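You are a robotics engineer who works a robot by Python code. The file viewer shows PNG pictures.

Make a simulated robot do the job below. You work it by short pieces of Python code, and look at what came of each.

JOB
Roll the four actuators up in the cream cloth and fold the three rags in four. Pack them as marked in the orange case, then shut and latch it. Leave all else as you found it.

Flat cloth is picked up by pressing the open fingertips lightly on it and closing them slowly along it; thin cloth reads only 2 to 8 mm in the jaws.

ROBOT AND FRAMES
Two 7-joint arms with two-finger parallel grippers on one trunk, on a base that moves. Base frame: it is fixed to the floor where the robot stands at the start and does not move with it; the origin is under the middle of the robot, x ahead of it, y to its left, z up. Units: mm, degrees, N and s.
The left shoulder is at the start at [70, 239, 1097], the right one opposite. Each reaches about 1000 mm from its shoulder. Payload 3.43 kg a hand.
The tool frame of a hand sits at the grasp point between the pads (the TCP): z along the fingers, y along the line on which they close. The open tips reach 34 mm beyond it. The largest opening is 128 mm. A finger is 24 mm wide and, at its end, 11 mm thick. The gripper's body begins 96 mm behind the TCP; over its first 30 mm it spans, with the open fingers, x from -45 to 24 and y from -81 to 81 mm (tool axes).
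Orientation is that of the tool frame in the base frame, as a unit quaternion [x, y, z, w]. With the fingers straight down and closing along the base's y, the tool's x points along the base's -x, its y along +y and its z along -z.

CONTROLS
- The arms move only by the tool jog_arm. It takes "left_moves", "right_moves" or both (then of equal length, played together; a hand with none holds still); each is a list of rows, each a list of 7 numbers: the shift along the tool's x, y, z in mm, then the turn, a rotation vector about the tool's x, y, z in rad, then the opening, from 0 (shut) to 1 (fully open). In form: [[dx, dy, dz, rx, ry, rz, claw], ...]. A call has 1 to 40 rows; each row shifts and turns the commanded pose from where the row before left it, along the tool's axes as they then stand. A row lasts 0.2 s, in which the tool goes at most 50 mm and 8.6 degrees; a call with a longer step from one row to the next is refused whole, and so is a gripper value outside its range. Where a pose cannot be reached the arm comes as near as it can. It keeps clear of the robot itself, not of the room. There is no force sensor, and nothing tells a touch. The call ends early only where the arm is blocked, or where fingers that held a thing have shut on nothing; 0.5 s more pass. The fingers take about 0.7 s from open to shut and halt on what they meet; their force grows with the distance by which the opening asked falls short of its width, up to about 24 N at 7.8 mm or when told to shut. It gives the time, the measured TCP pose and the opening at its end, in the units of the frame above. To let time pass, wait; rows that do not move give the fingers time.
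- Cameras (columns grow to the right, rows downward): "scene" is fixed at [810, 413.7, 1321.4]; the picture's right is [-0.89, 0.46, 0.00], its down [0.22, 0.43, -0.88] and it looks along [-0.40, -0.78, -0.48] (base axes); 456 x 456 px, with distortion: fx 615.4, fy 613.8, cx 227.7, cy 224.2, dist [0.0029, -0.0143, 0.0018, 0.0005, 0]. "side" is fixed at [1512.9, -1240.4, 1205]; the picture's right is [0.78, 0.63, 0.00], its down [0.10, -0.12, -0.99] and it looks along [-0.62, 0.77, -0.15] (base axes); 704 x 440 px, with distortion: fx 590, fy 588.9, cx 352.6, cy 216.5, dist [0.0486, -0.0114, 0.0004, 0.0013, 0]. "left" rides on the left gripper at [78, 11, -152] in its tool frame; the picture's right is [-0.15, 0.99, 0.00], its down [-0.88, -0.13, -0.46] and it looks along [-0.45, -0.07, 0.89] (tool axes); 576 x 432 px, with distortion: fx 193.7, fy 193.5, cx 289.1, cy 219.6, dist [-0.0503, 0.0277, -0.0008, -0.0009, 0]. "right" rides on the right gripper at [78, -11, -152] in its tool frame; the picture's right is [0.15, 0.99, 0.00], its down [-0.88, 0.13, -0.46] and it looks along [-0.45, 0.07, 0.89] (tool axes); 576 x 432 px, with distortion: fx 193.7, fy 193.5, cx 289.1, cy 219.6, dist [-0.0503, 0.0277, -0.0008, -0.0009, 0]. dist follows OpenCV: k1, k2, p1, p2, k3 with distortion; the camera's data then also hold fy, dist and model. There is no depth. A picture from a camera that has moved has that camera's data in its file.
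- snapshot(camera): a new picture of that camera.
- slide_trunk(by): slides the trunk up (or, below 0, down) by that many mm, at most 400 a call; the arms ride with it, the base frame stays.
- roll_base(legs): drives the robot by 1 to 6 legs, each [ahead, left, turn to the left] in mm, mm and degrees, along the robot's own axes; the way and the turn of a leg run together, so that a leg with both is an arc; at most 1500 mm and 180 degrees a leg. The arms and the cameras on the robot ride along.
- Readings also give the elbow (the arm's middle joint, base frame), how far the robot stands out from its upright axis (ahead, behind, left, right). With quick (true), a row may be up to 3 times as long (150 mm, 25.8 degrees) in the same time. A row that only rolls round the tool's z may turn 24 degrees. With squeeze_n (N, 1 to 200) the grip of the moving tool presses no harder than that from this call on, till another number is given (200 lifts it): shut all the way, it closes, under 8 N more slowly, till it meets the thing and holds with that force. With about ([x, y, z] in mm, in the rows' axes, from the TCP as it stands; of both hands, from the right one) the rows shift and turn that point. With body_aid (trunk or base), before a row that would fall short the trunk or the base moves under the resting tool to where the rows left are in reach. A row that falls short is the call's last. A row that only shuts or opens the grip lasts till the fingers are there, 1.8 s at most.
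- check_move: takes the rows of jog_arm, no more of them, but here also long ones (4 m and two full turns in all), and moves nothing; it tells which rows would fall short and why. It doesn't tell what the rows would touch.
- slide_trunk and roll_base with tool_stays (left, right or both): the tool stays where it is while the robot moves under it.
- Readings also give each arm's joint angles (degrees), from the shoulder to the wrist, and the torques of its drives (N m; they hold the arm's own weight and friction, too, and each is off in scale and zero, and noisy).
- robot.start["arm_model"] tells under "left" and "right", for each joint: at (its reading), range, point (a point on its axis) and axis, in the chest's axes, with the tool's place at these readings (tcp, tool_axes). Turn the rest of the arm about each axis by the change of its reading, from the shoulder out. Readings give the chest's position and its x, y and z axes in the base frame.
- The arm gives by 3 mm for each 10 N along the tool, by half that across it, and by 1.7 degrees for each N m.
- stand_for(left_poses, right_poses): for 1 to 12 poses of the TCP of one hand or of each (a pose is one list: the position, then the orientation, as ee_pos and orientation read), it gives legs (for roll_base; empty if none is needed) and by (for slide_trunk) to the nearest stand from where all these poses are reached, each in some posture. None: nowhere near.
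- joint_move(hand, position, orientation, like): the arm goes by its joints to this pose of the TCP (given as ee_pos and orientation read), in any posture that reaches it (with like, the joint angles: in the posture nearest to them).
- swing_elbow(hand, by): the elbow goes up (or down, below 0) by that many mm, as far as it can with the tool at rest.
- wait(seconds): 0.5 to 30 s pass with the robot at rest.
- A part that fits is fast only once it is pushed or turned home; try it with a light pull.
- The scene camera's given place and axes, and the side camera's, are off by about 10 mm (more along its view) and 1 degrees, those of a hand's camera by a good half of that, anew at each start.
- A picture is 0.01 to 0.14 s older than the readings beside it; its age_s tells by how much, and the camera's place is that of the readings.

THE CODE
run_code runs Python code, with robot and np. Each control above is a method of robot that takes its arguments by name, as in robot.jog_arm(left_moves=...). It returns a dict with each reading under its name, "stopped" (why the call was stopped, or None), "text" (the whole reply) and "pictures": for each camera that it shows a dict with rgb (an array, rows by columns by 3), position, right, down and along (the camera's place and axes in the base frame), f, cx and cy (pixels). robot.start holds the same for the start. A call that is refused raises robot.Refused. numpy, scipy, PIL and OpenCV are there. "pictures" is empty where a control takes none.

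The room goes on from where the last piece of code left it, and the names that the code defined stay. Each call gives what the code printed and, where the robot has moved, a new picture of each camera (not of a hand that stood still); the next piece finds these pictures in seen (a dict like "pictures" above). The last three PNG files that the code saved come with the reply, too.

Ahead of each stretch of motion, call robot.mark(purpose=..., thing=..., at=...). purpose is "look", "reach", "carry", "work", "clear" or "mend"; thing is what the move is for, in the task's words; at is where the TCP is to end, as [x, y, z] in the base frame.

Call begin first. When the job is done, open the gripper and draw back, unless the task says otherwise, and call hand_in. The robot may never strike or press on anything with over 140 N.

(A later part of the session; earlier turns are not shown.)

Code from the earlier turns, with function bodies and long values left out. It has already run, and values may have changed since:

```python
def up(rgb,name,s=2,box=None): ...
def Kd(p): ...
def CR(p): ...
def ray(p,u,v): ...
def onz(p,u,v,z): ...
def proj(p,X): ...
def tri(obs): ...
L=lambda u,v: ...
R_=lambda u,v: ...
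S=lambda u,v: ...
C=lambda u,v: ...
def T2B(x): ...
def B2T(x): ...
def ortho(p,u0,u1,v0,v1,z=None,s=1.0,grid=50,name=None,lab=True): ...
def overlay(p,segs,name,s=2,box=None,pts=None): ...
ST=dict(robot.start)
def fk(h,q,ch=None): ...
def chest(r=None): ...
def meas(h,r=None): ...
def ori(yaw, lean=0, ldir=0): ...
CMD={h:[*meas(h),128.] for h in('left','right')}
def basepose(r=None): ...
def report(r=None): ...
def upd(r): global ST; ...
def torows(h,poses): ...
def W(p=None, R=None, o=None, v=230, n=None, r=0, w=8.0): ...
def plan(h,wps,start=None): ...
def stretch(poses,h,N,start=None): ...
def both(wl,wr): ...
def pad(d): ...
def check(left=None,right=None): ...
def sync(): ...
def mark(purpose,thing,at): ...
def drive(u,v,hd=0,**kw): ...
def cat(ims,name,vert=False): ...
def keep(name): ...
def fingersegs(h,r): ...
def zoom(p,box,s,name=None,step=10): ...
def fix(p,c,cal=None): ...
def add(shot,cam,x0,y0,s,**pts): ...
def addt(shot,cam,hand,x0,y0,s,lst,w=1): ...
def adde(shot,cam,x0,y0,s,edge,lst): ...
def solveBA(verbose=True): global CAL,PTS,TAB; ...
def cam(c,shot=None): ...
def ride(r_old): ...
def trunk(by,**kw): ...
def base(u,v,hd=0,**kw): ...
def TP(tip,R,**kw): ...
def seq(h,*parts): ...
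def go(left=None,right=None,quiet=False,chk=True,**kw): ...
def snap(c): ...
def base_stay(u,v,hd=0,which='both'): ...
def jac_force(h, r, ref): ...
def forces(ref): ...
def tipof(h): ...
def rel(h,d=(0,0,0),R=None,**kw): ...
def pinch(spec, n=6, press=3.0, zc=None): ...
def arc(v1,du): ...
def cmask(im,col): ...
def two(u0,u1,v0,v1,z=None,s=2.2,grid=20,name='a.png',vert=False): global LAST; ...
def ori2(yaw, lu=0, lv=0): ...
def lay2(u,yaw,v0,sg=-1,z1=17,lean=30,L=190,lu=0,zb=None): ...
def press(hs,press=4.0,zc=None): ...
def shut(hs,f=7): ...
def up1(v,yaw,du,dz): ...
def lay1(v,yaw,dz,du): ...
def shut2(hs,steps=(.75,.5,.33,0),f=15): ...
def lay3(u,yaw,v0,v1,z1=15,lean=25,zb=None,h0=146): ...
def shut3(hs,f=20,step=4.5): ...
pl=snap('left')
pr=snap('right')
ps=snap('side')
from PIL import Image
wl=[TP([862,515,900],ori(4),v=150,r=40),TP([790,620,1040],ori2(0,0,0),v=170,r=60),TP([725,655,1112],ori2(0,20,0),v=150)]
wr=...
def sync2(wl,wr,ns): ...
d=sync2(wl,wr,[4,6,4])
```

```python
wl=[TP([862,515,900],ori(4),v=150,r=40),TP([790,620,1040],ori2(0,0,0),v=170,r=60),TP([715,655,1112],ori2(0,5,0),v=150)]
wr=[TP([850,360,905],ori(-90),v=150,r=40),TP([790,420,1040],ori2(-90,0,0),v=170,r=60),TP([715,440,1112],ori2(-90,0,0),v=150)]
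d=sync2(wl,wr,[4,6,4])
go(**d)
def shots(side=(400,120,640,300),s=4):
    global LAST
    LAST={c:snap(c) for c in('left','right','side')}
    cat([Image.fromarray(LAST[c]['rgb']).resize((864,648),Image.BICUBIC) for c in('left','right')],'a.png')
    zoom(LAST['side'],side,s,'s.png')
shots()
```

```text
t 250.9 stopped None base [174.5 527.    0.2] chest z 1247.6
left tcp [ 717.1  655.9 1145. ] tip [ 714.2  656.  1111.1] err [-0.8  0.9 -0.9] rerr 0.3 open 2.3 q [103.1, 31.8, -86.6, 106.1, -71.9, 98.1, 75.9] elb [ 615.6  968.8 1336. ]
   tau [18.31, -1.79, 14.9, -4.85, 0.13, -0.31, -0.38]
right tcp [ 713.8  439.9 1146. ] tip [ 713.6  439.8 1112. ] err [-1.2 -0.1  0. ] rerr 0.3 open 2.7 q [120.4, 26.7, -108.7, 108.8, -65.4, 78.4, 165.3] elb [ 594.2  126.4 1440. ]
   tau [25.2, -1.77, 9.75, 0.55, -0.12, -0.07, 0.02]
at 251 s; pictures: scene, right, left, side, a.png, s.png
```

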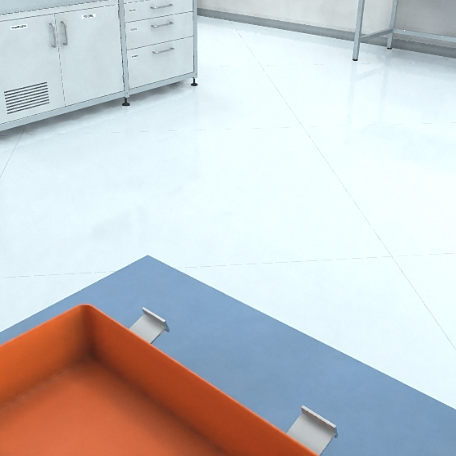

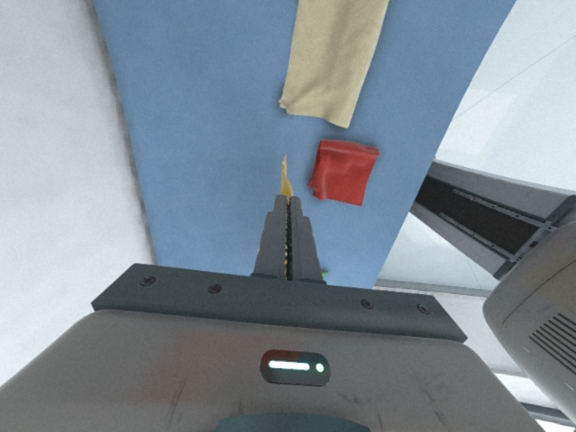

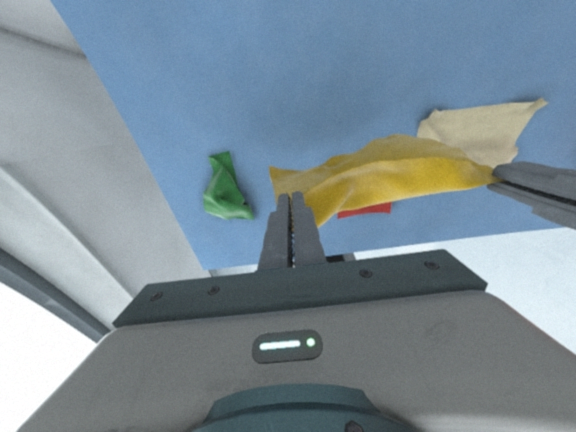

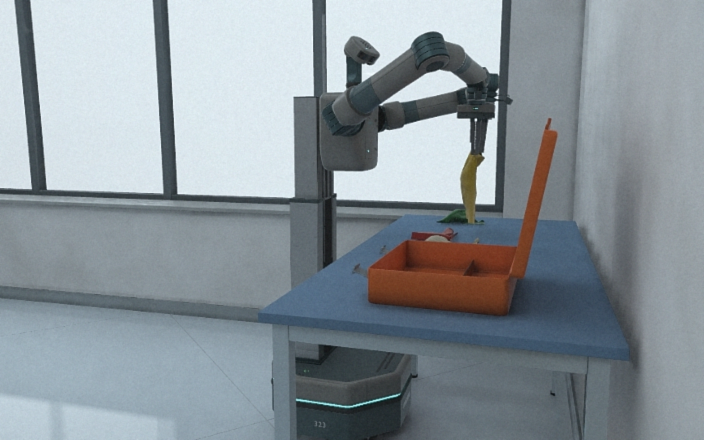

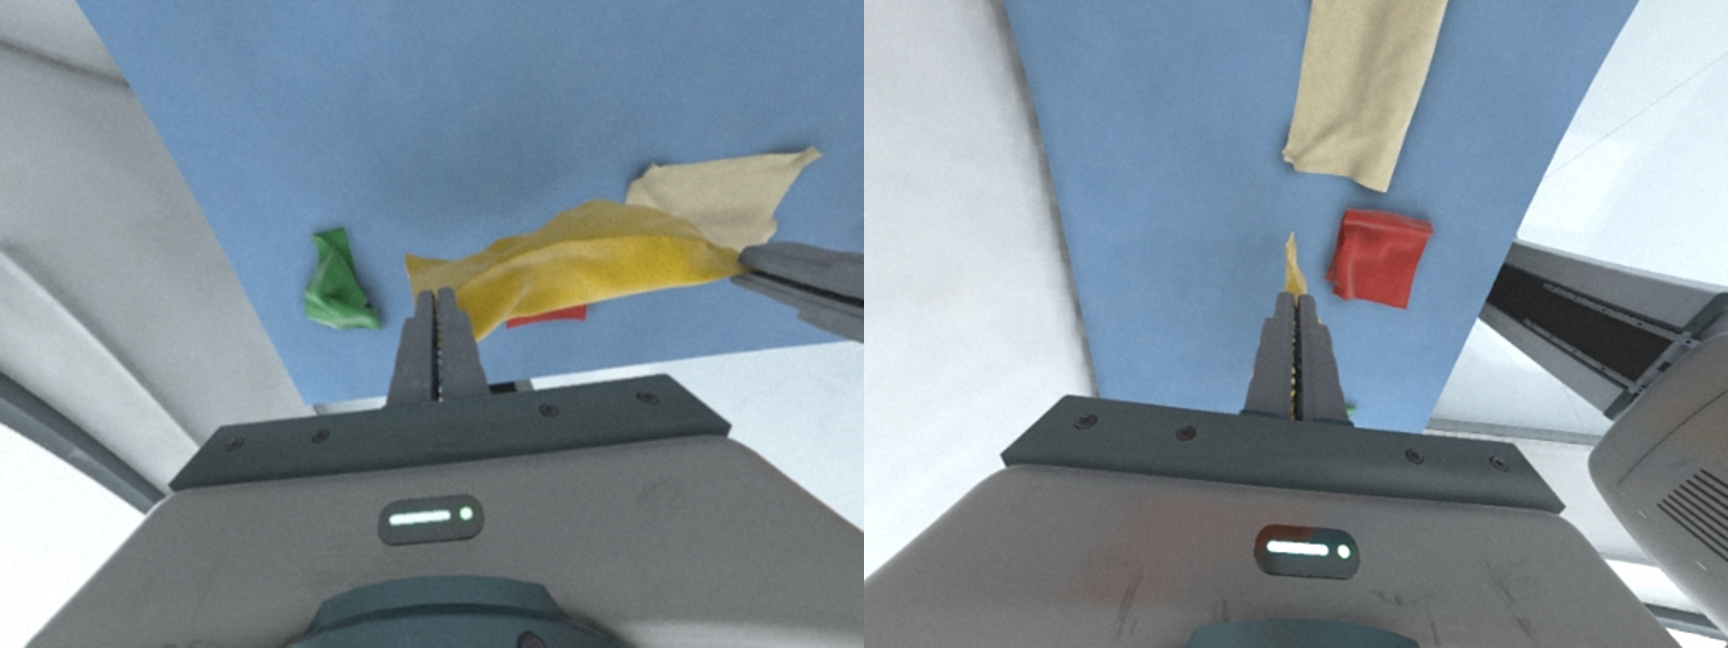

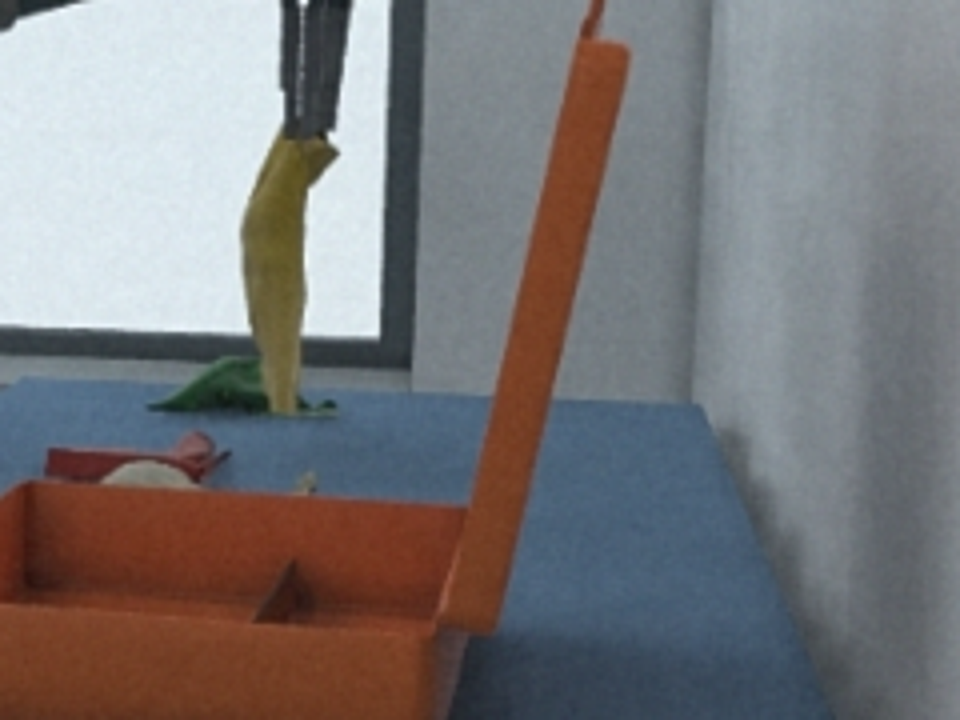

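```python
segs=[T2B(np.array([[715,400,z],[715,700,z]])) for z in (1110,1010,910,860,810)]+[T2B(np.array([[715,v,1110],[715,v,810]])) for v in (400,440,655,700)]
overlay(LAST['left'],segs,'a.png',s=5,box=(250,110,520,260))
overlay(LAST['side'],segs,'s.png',s=8,box=(440,140,520,250))
zoom(LAST['right'],(250,130,330,230),8,'r.png')
zoom(LAST['left'],(250,110,520,260),5,'a.png')
print(proj(LAST['side'],T2B(np.array([[714,440,1112],[714,440,812],[714,656,1112],[714,656,812]]))))
```

```text
[[474.4 154.3]
 [471.8 236.1]
 [479.8 151.9]
 [477.3 226.8]]
at 251 s; pictures: s.png, r.png, a.png
```

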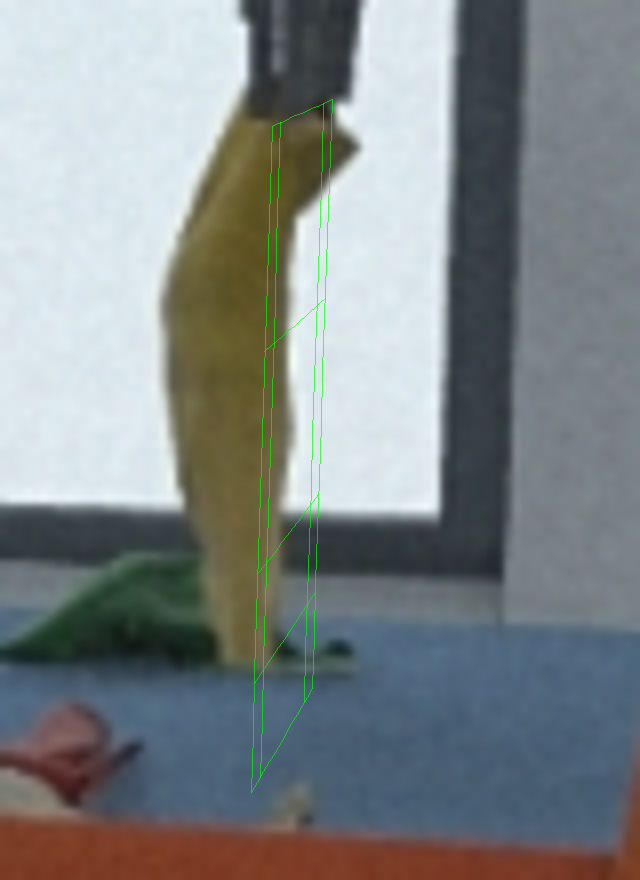

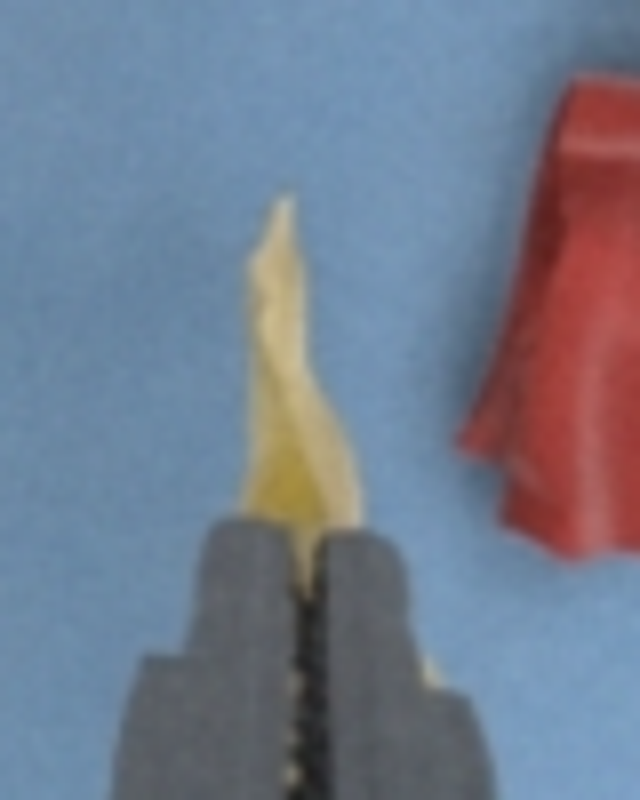

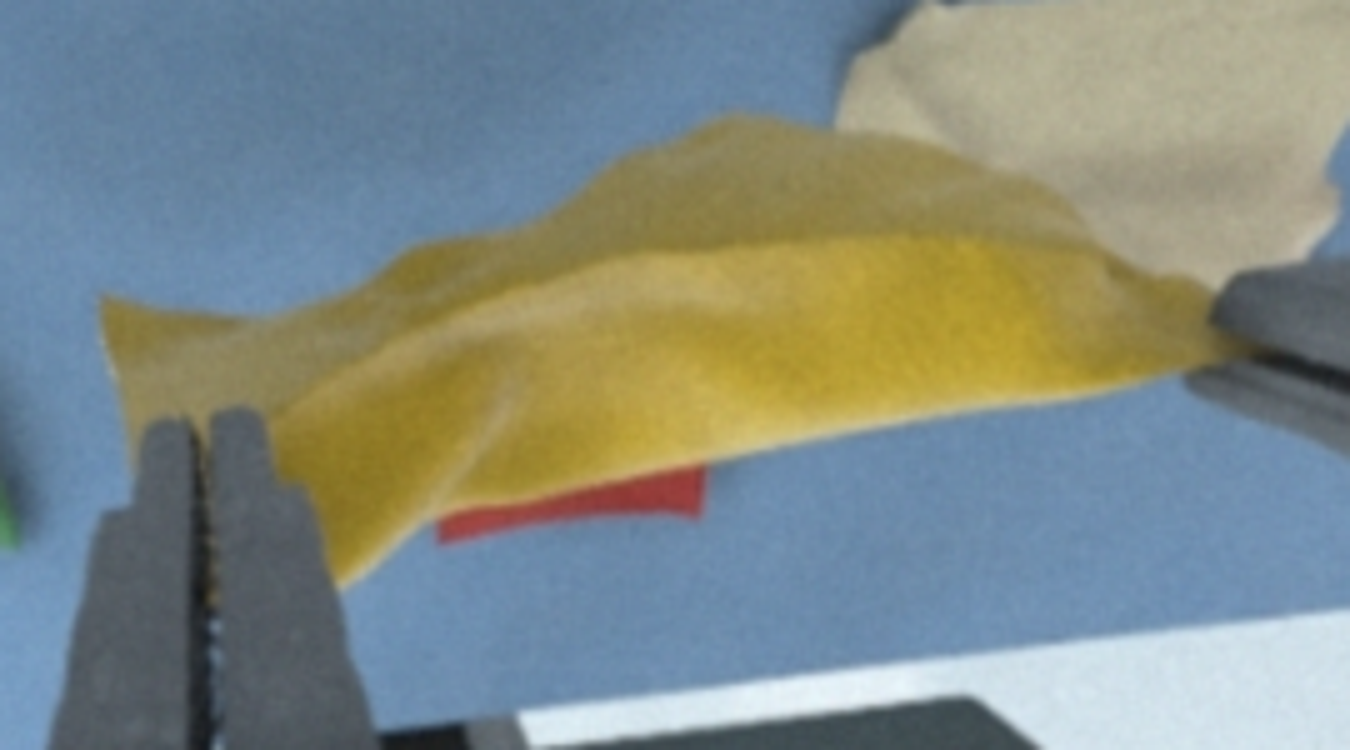

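```python
def layu(v,yaw):
    return [TP([683,v,1066],ori2(yaw,0,0),r=15),TP([705,v,1032],ori2(yaw,0,0),r=20),TP([812,v,938],ori2(yaw,-8,0),r=40),TP([924,v,848],ori2(yaw,-22,0),r=8),TP([908,v,812],ori2(yaw,-25,0))]
d=sync2(layu(655,0),layu(440,-90),[3,2,5,5,3])
mark('work','yellow rag',[895,548,843])
go(**d)
shots(side=(420,170,600,280),s=6)
```

```text
t 256.1 stopped None base [174.5 527.    0.1] chest z 1248.0
left tcp [894.7 656.8 842.5] tip [909.1 656.8 811.7] err [ 1.1  1.8 -0.3] rerr 0.1 open 2.3 q [78.3, 27.1, -101.7, 90.8, -126.6, 64.9, 75.5] elb [ 631.7  937.2 1162. ]
   tau [19.44, -0.78, 15.64, -3.01, -0.26, -0.55, -0.44]
right tcp [893.3 439.2 842.9] tip [907.8 439.2 812.1] err [-0.3 -0.8  0.1] rerr 0.2 open 2.7 q [82.2, 22.5, -107.8, 89.7, -124.6, 62.8, 171.1] elb [ 649.9  156.2 1183. ]
   tau [28.55, -1.32, 10.17, 4.52, -0.66, -0.06, -0.01]
at 256 s; pictures: scene, right, left, side, a.png, s.png
```

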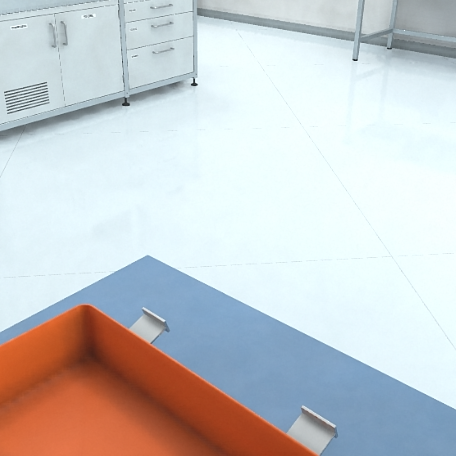

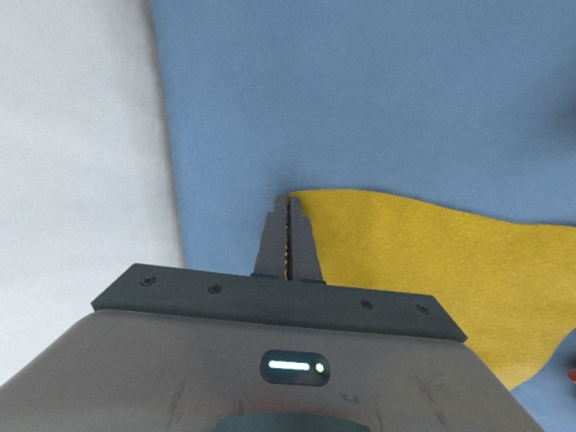

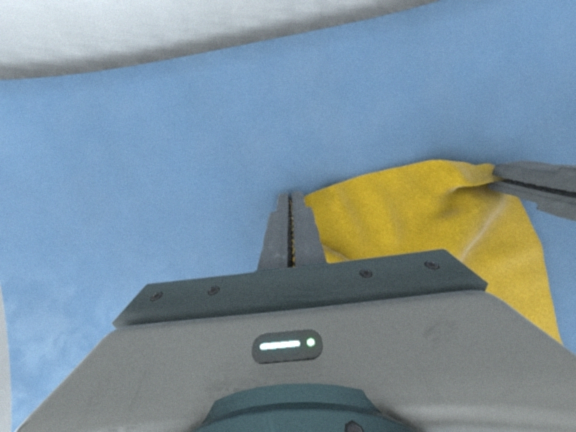

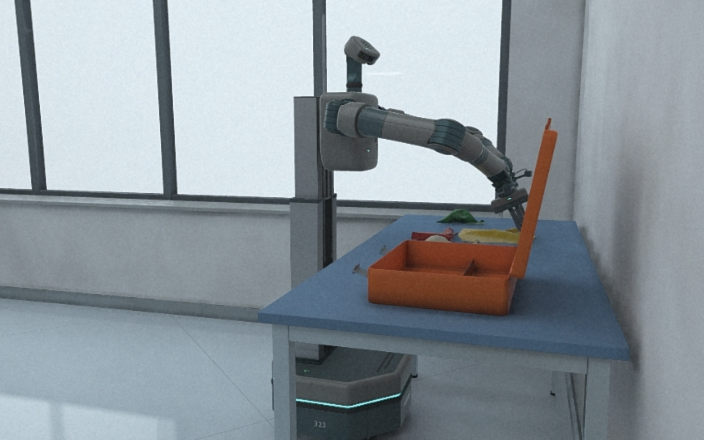

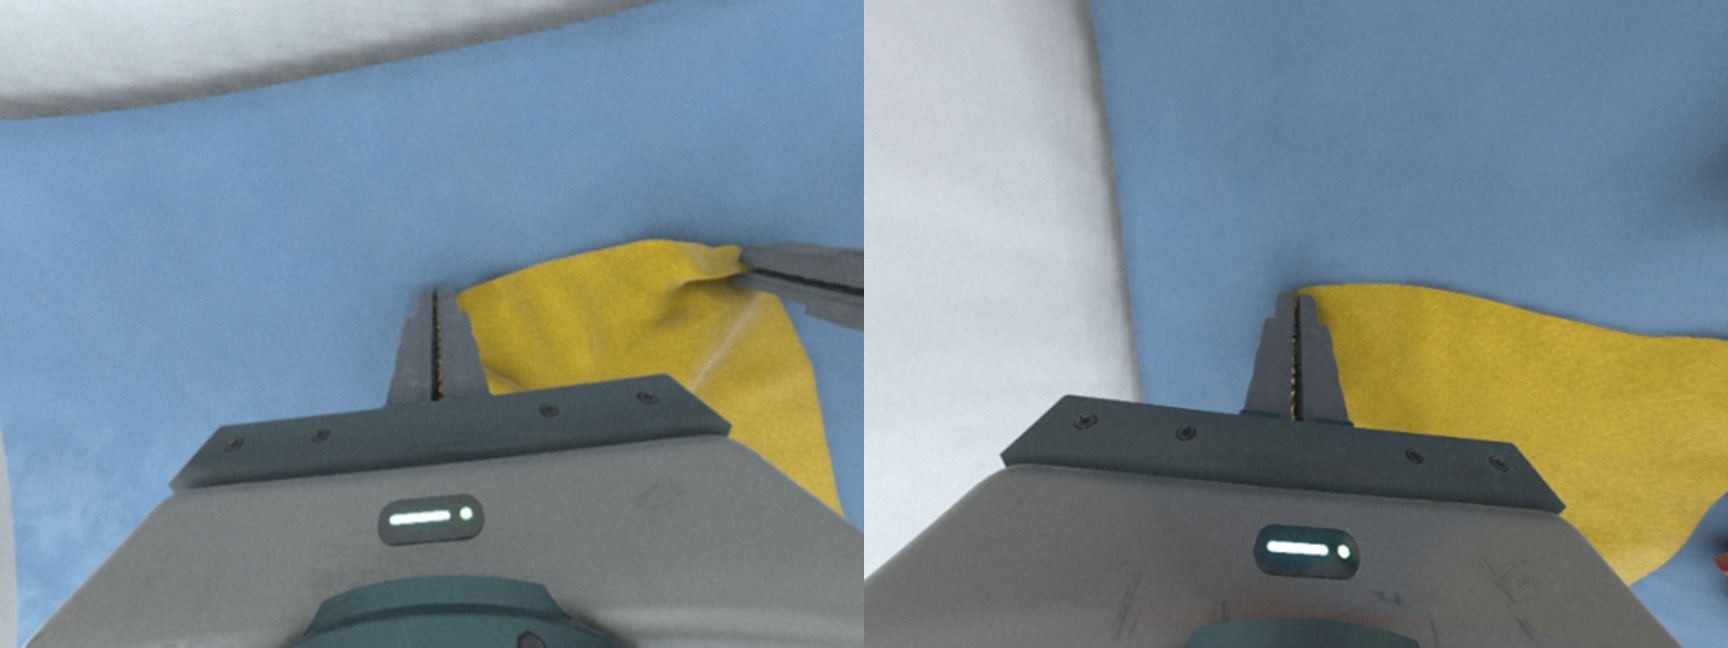

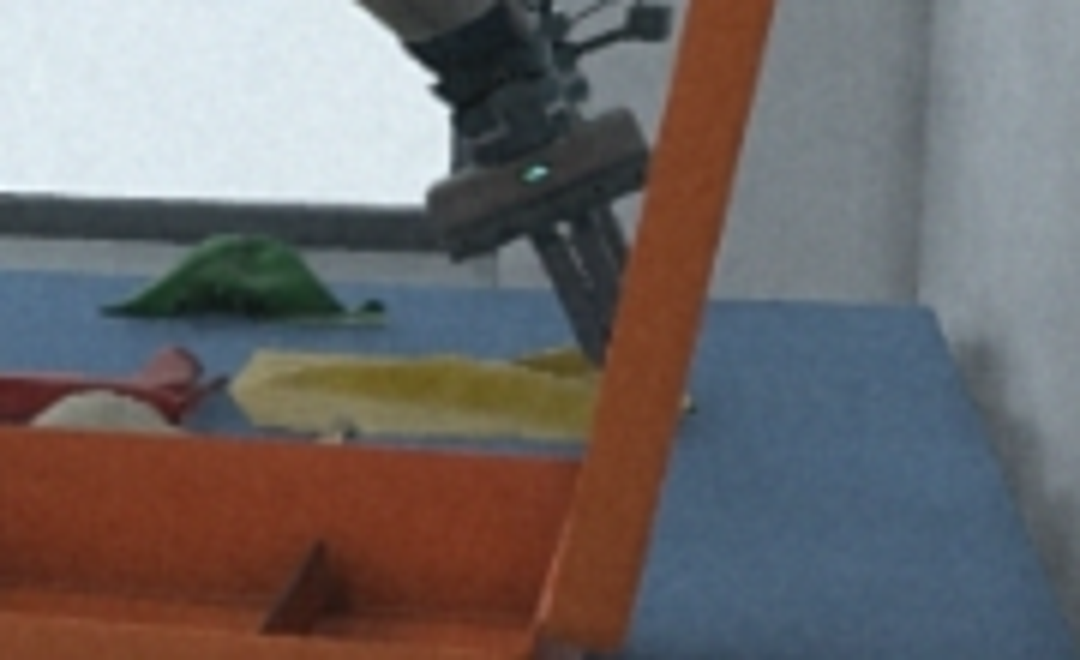

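```python
mark('clear','yellow rag',[870,548,930])
go(left=[(CMD['left'][0],CMD['left'][1],30.)],right=[(CMD['right'][0],CMD['right'][1],20.)],squeeze_n=200,chk=False,quiet=True)
mark('reach','yellow rag',[820,548,990])
wl=[TP([895,658,870],ori2(0,-20,0),r=30,o=30),TP([820,700,955],ori2(-90,0,0),o=45)]
wr=[TP([895,438,870],ori2(-88,-18,0),r=30,o=20),TP([860,415,925],ori2(0,-8,0),r=40,o=35),TP([820,395,955],ori2(90,0,0),o=45)]
a=plan('left',wl)
wr[0]['n']=3;wr[1]['n']=12;wr[2]['n']=12
b=plan('right',wr)
print(len(a),len(b))
go(left=a,right=b)
two(630,1010,360,740,s=2.2)
```

```text
14 27
t 263.0 stopped None base [174.5 527.    0.2] chest z 1247.7
left tcp [820.9 701.1 988.5] tip [820.9 701.1 954.5] err [ 0.9  1.1 -0.5] rerr 0.3 open 44.5 q [94.4, 32.8, -100.0, 94.0, -87.1, 82.1, -29.2] elb [ 621.4  975.1 1272. ]
   tau [19.88, -2.09, 15.59, -4.28, 0.05, -0.35, -0.4]
right tcp [819.3 393.7 988.8] tip [819.5 393.7 954.8] err [-0.7 -1.3 -0.2] rerr 0.3 open 45.6 q [96.2, 29.2, -102.6, 93.6, -85.6, 79.9, -26.2] elb [ 635.2  110.4 1283. ]
   tau [28.16, -1.99, 10.88, 2.98, -0.06, 0.04, -0.09]
at 263 s; pictures: scene, right, left, side, a.png
```

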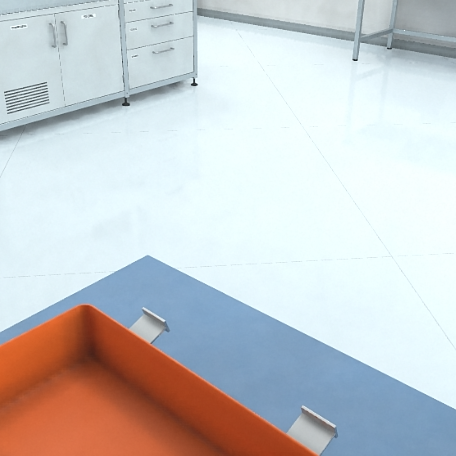

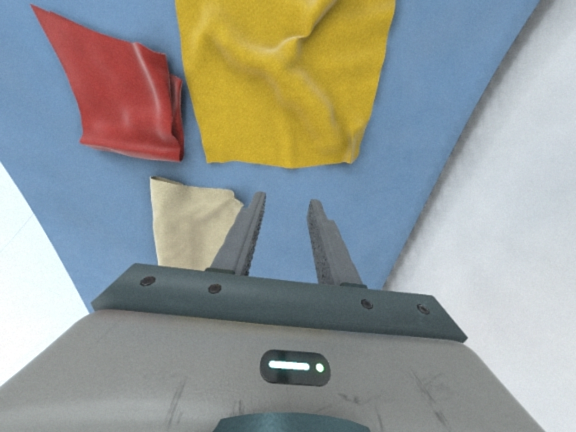

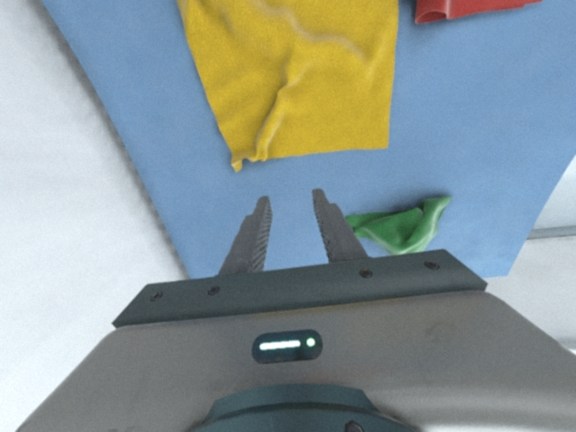

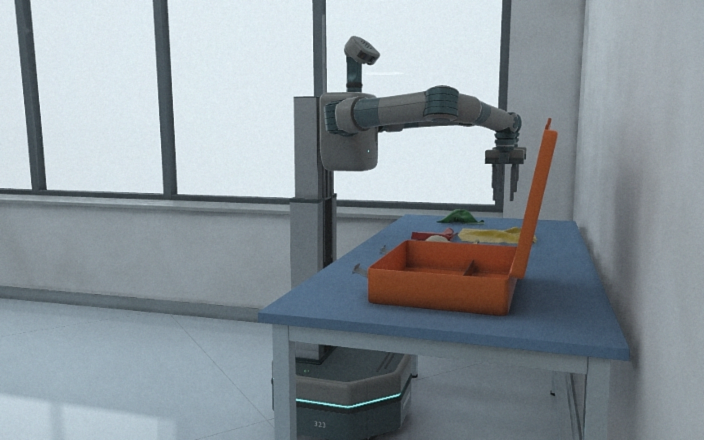

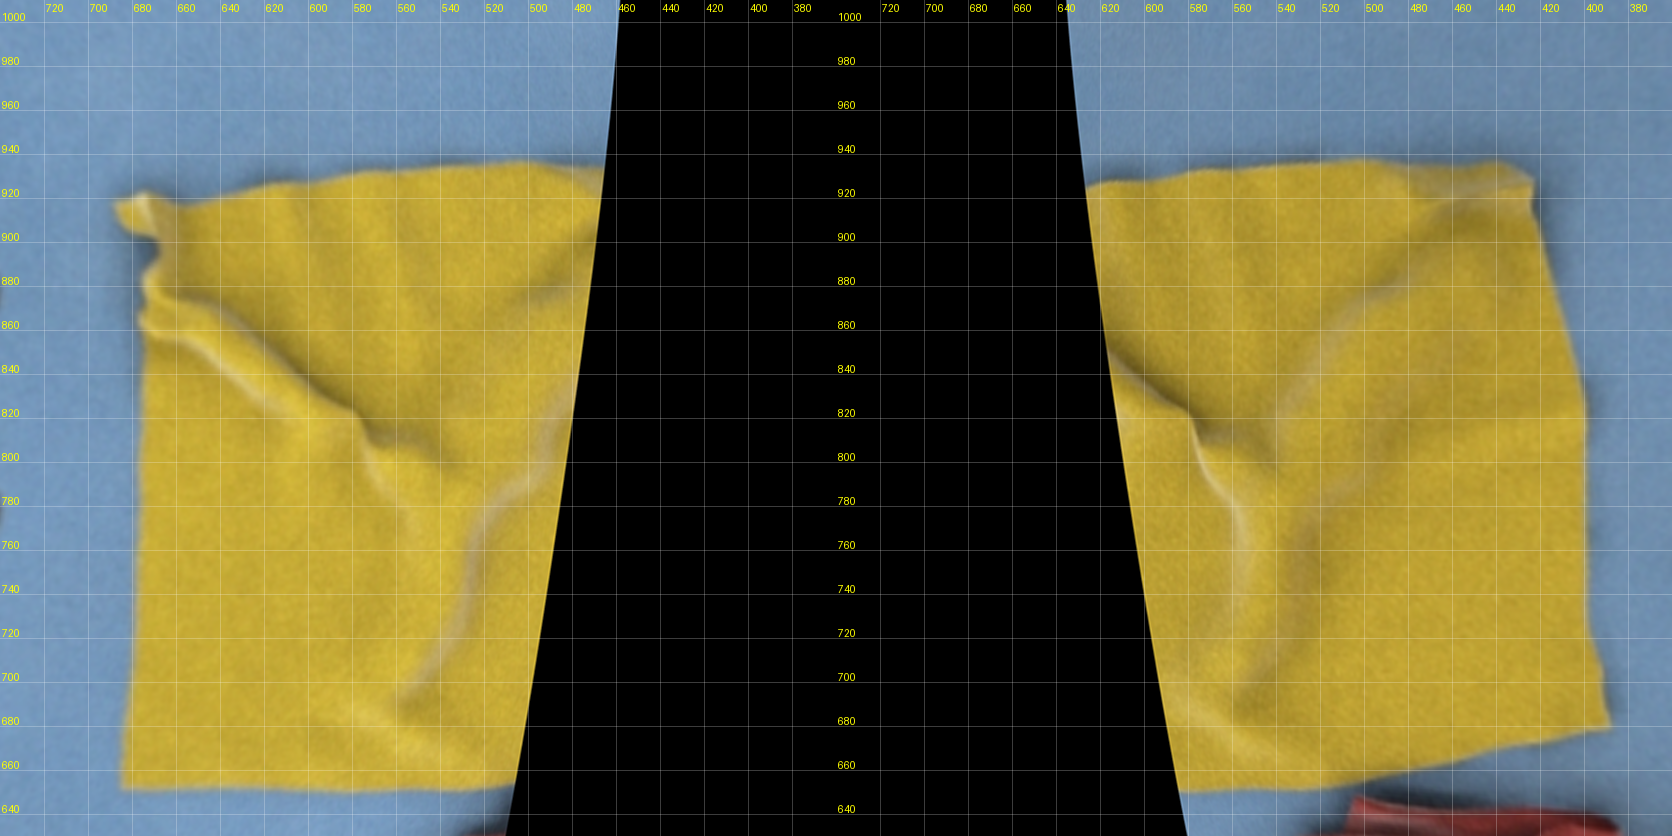

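```python
cat([zoom(LAST['left'],(190,60,330,190),6),zoom(LAST['right'],(280,60,420,190),6)],'a.png')
zoom(snap('side'),(440,210,560,260),10,'s.png')
```

```text
at 263 s; pictures: a.png, s.png
```

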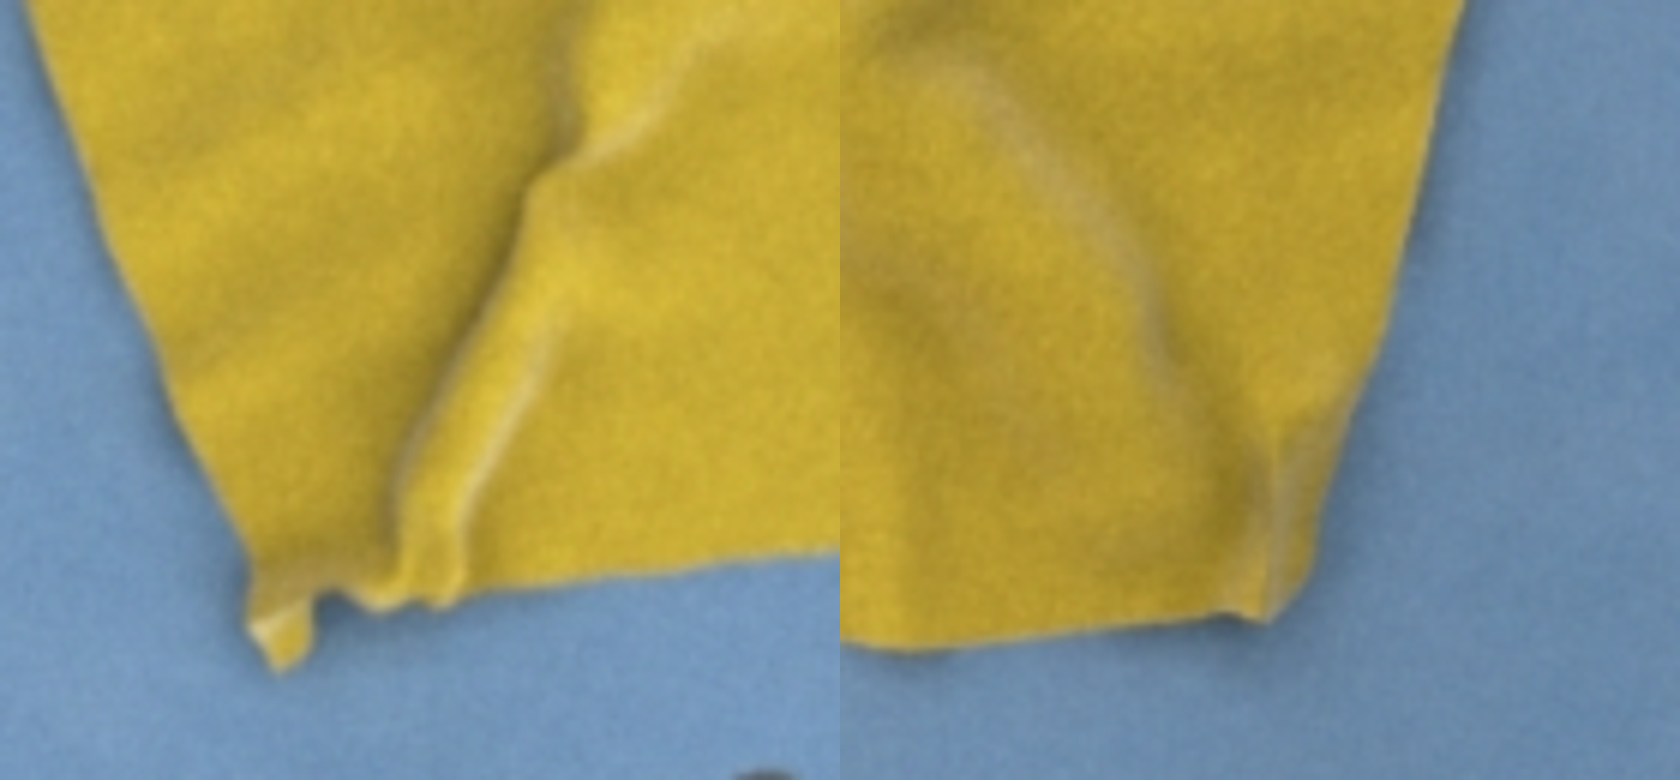

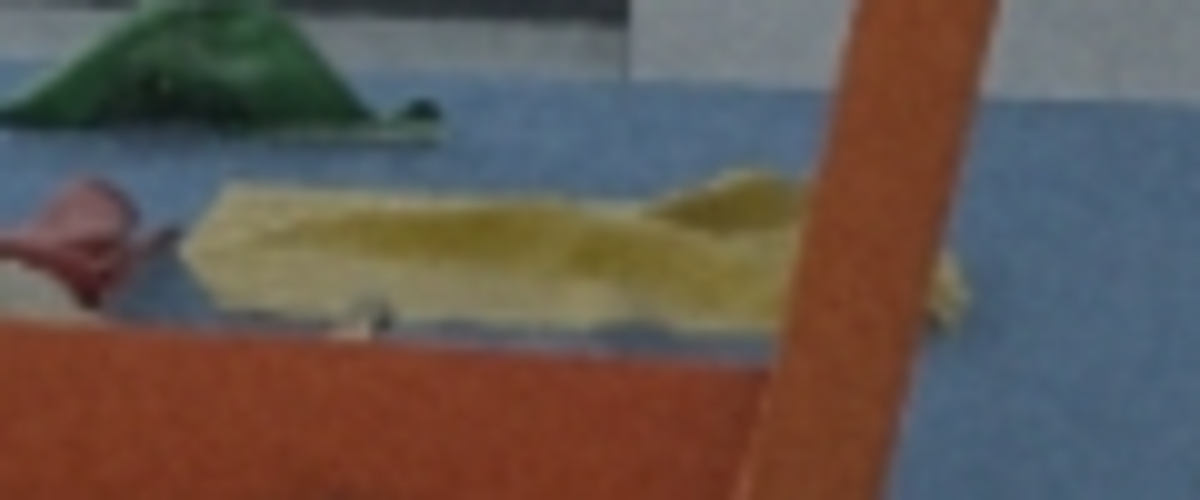

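```python
mark('reach','yellow rag',[821,538,835])
wl=[TP([808,664,840],ori(-93),r=20),TP([808,663,806],ori(-93),v=100)]
wr=[TP([835,414,840],ori(96),r=20),TP([835,415,806],ori(96),v=100)]
go(**both(wl,wr),quiet=True)
REF=dict(ST)
report()
two(740,900,370,710,s=2.4)
```

```text
t 264.8 stopped None base [174.5 527.    0.2] chest z 1254.7
left tcp [809.3 664.1 839.6] tip [809.4 664.2 805.6] err [ 1.3  1.1 -0.4] rerr 0.3 open 44.5 q [81.6, 26.8, -104.5, 89.0, -98.0, 71.6, -28.6] elb [ 636.3  935.3 1189. ]
   tau [19.24, -0.95, 14.94, -2.74, 0.03, -0.34, -0.39]
right tcp [834.6 413.5 839.7] tip [834.8 413.4 805.7] err [-0.4 -1.5 -0.3] rerr 0.4 open 45.6 q [82.9, 23.2, -106.4, 82.8, -95.0, 70.1, -34.2] elb [ 649.3  152.1 1195. ]
   tau [29.17, -0.43, 9.9, 4.45, -0.23, -0.13, 0.0]
at 265 s; pictures: scene, right, left, side, a.png
```

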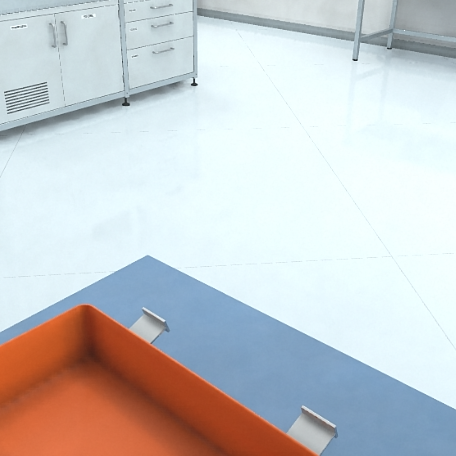

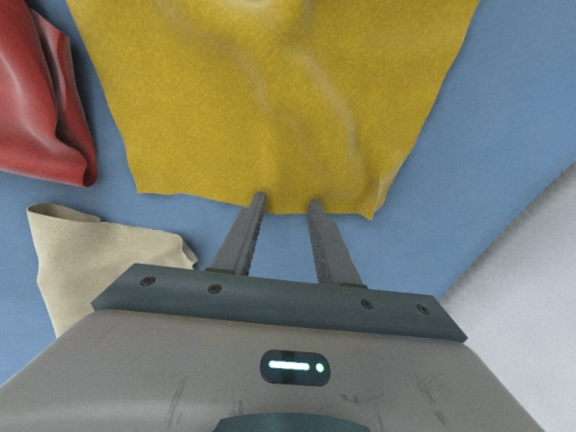

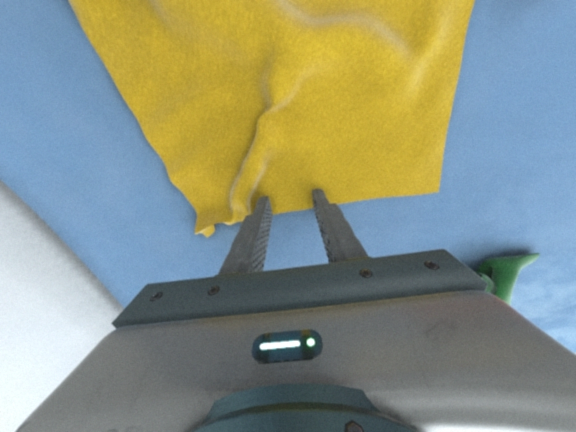

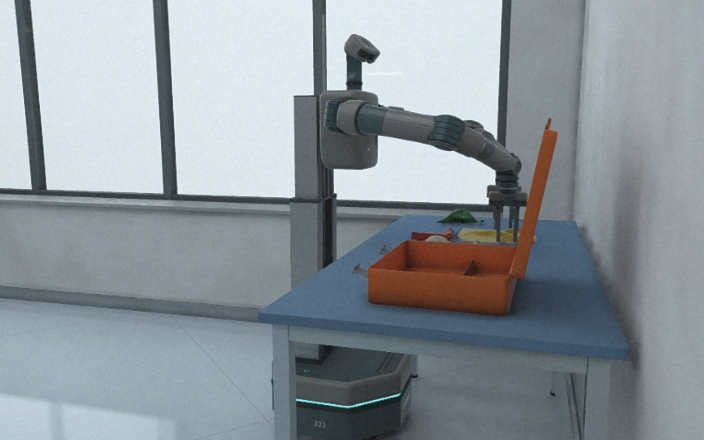

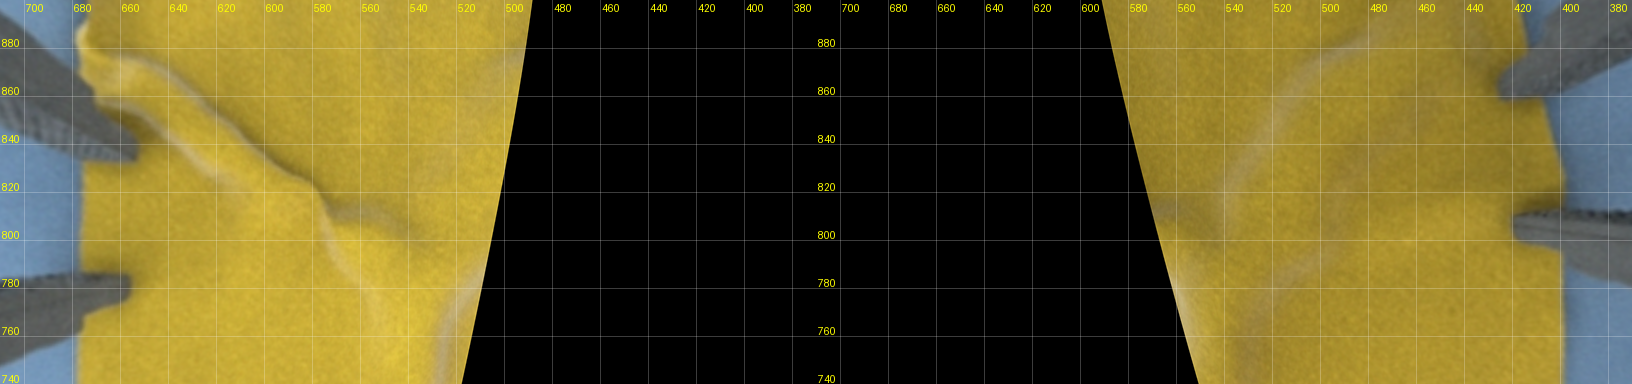

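```python
def press2(pr,zc):
    d={}
    for h,p in pr.items():
        t=tipof(h); e=meas(h)[0][2]-CMD[h][0][2]; z=zc[h] if isinstance(zc,dict) else zc
        d[h]=plan(h,[TP([t[0],t[1],z-p-e],CMD[h][1],n=2)])
    go(**d,quiet=True)
press2({'left':7.,'right':6.5},801.8)
forces(REF)
shut3(['left','right'])
forces(REF)
shots()
```

```text
F {'left': [-0.5, 1.3, 11.9], 'right': [-0.6, -1.2, 14.0]}
t 269.7 stopped None base [174.7 527.1   0.2] chest z 1254.8
left tcp [810.2 663.4 835.5] tip [810.5 663.4 801.5] err [2.2 0.4 6.3] rerr 0.6 open 2.7 q [81.0, 26.6, -104.5, 88.2, -98.5, 71.2, -29.2] elb [ 636.8  934.  1185. ]
   tau [13.94, -0.47, 8.17, -2.89, 0.08, -0.36, -0.39]
right tcp [834.9 414.8 835.9] tip [835.2 414.9 801.9] err [-0.1 -0.2  6.3] rerr 0.5 open 2.7 q [82.3, 22.9, -106.2, 82.0, -95.2, 69.6, -35.0] elb [ 648.8  153.5 1191. ]
   tau [21.48, 0.08, 6.13, 4.32, -0.24, 0.02, 0.01]
F {'left': [-0.0, -0.2, 13.1], 'right': [0.2, 0.4, 12.1]}
at 270 s; pictures: scene, right, left, side, a.png, s.png
```

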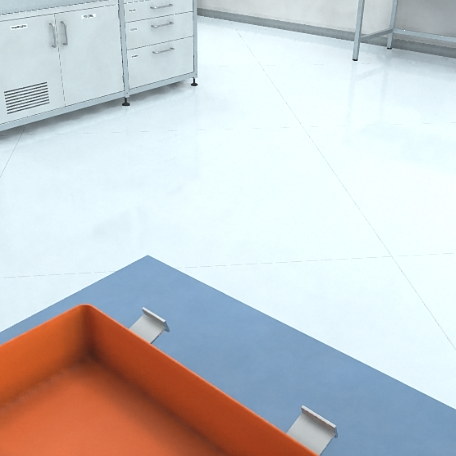

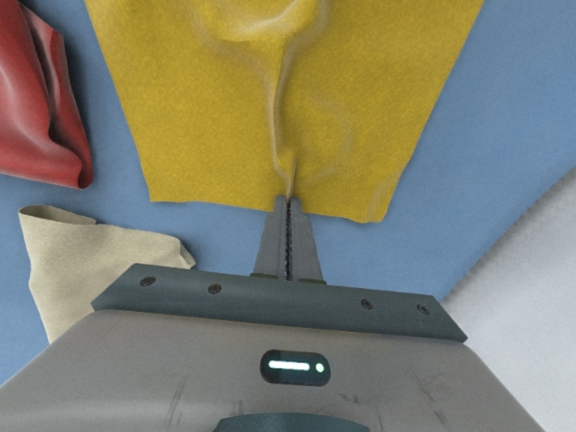

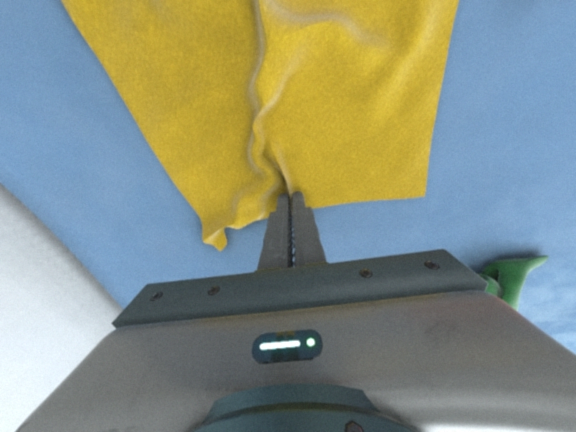

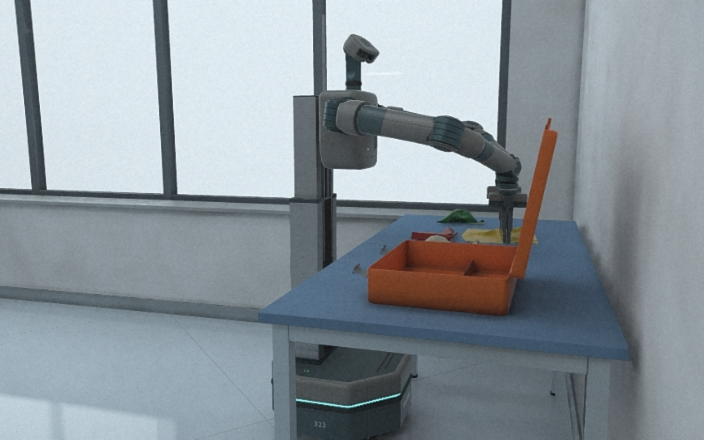

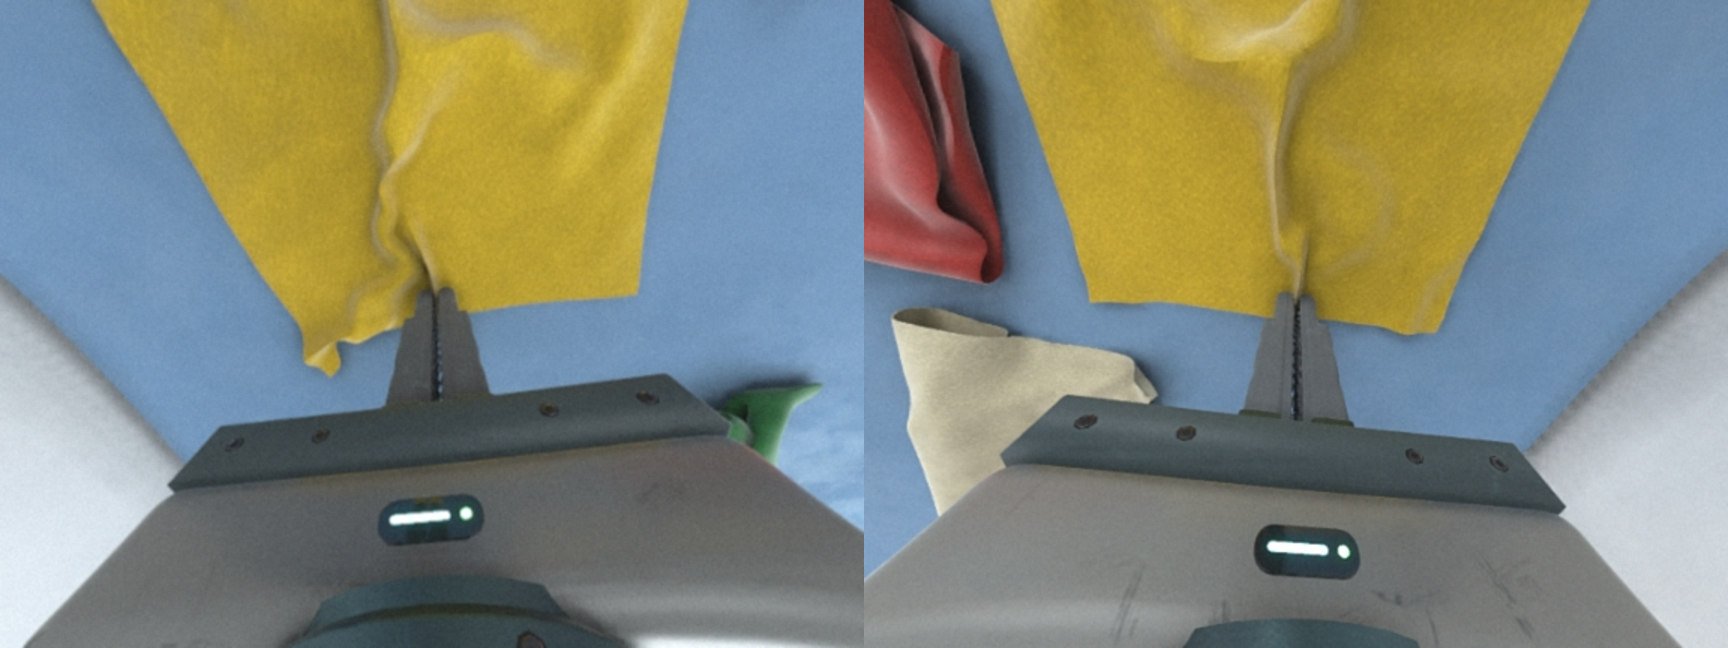

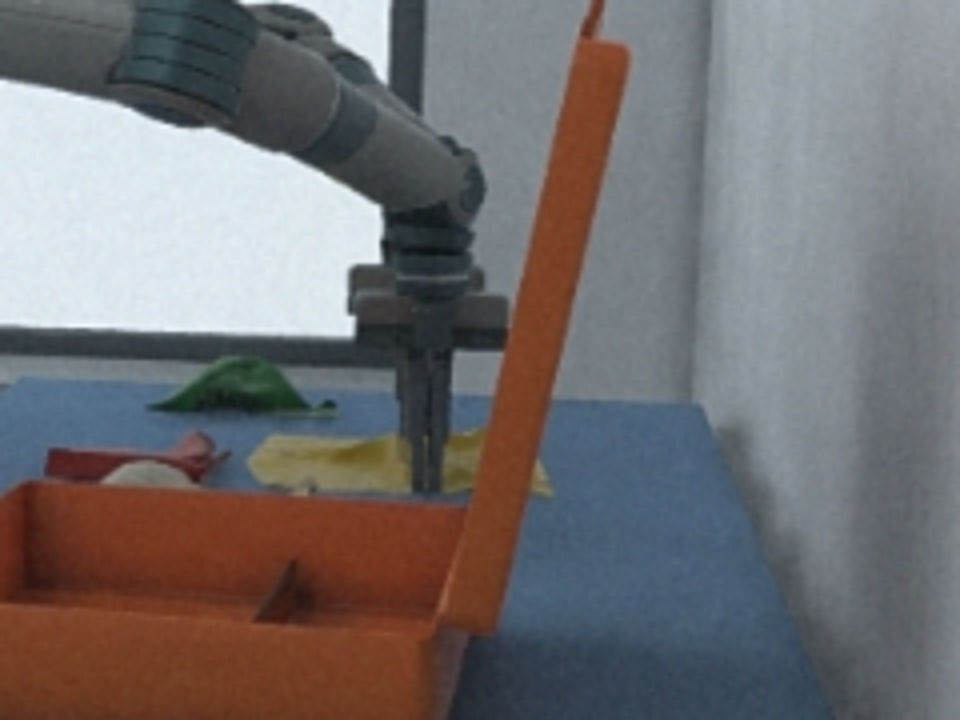

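```python
mark('work','yellow rag',[890,540,1000])
wl=[TP([820,667,850],ori(-92),r=25),TP([890,674,968],ori(-90))]
wr=[TP([838,411,850],ori(94),r=25),TP([890,406,968],ori(90))]
go(**sync2(wl,wr,[4,6]))
shots(side=(460,150,580,260),s=8)
```

```text
t 272.9 stopped None base [174.5 527.    0.1] chest z 1254.7
left tcp [ 890.5  674.8 1001.8] tip [890.6 674.9 967.8] err [ 0.5  0.8 -0.2] rerr 0.2 open 2.7 q [92.8, 24.2, -97.2, 76.2, -86.6, 84.5, -38.4] elb [ 648.8  916.  1271. ]
   tau [21.21, -1.5, 14.67, -4.14, -0.07, -0.38, -0.5]
right tcp [ 889.2  404.7 1001.6] tip [889.2 404.8 967.6] err [-0.8 -1.3 -0.4] rerr 0.2 open 2.7 q [94.0, 22.5, -99.4, 75.9, -84.7, 83.0, -37.0] elb [ 654.8  157.5 1278. ]
   tau [30.76, -1.52, 10.02, 2.92, -0.22, -0.09, 0.02]
at 273 s; pictures: scene, right, left, side, a.png, s.png
```

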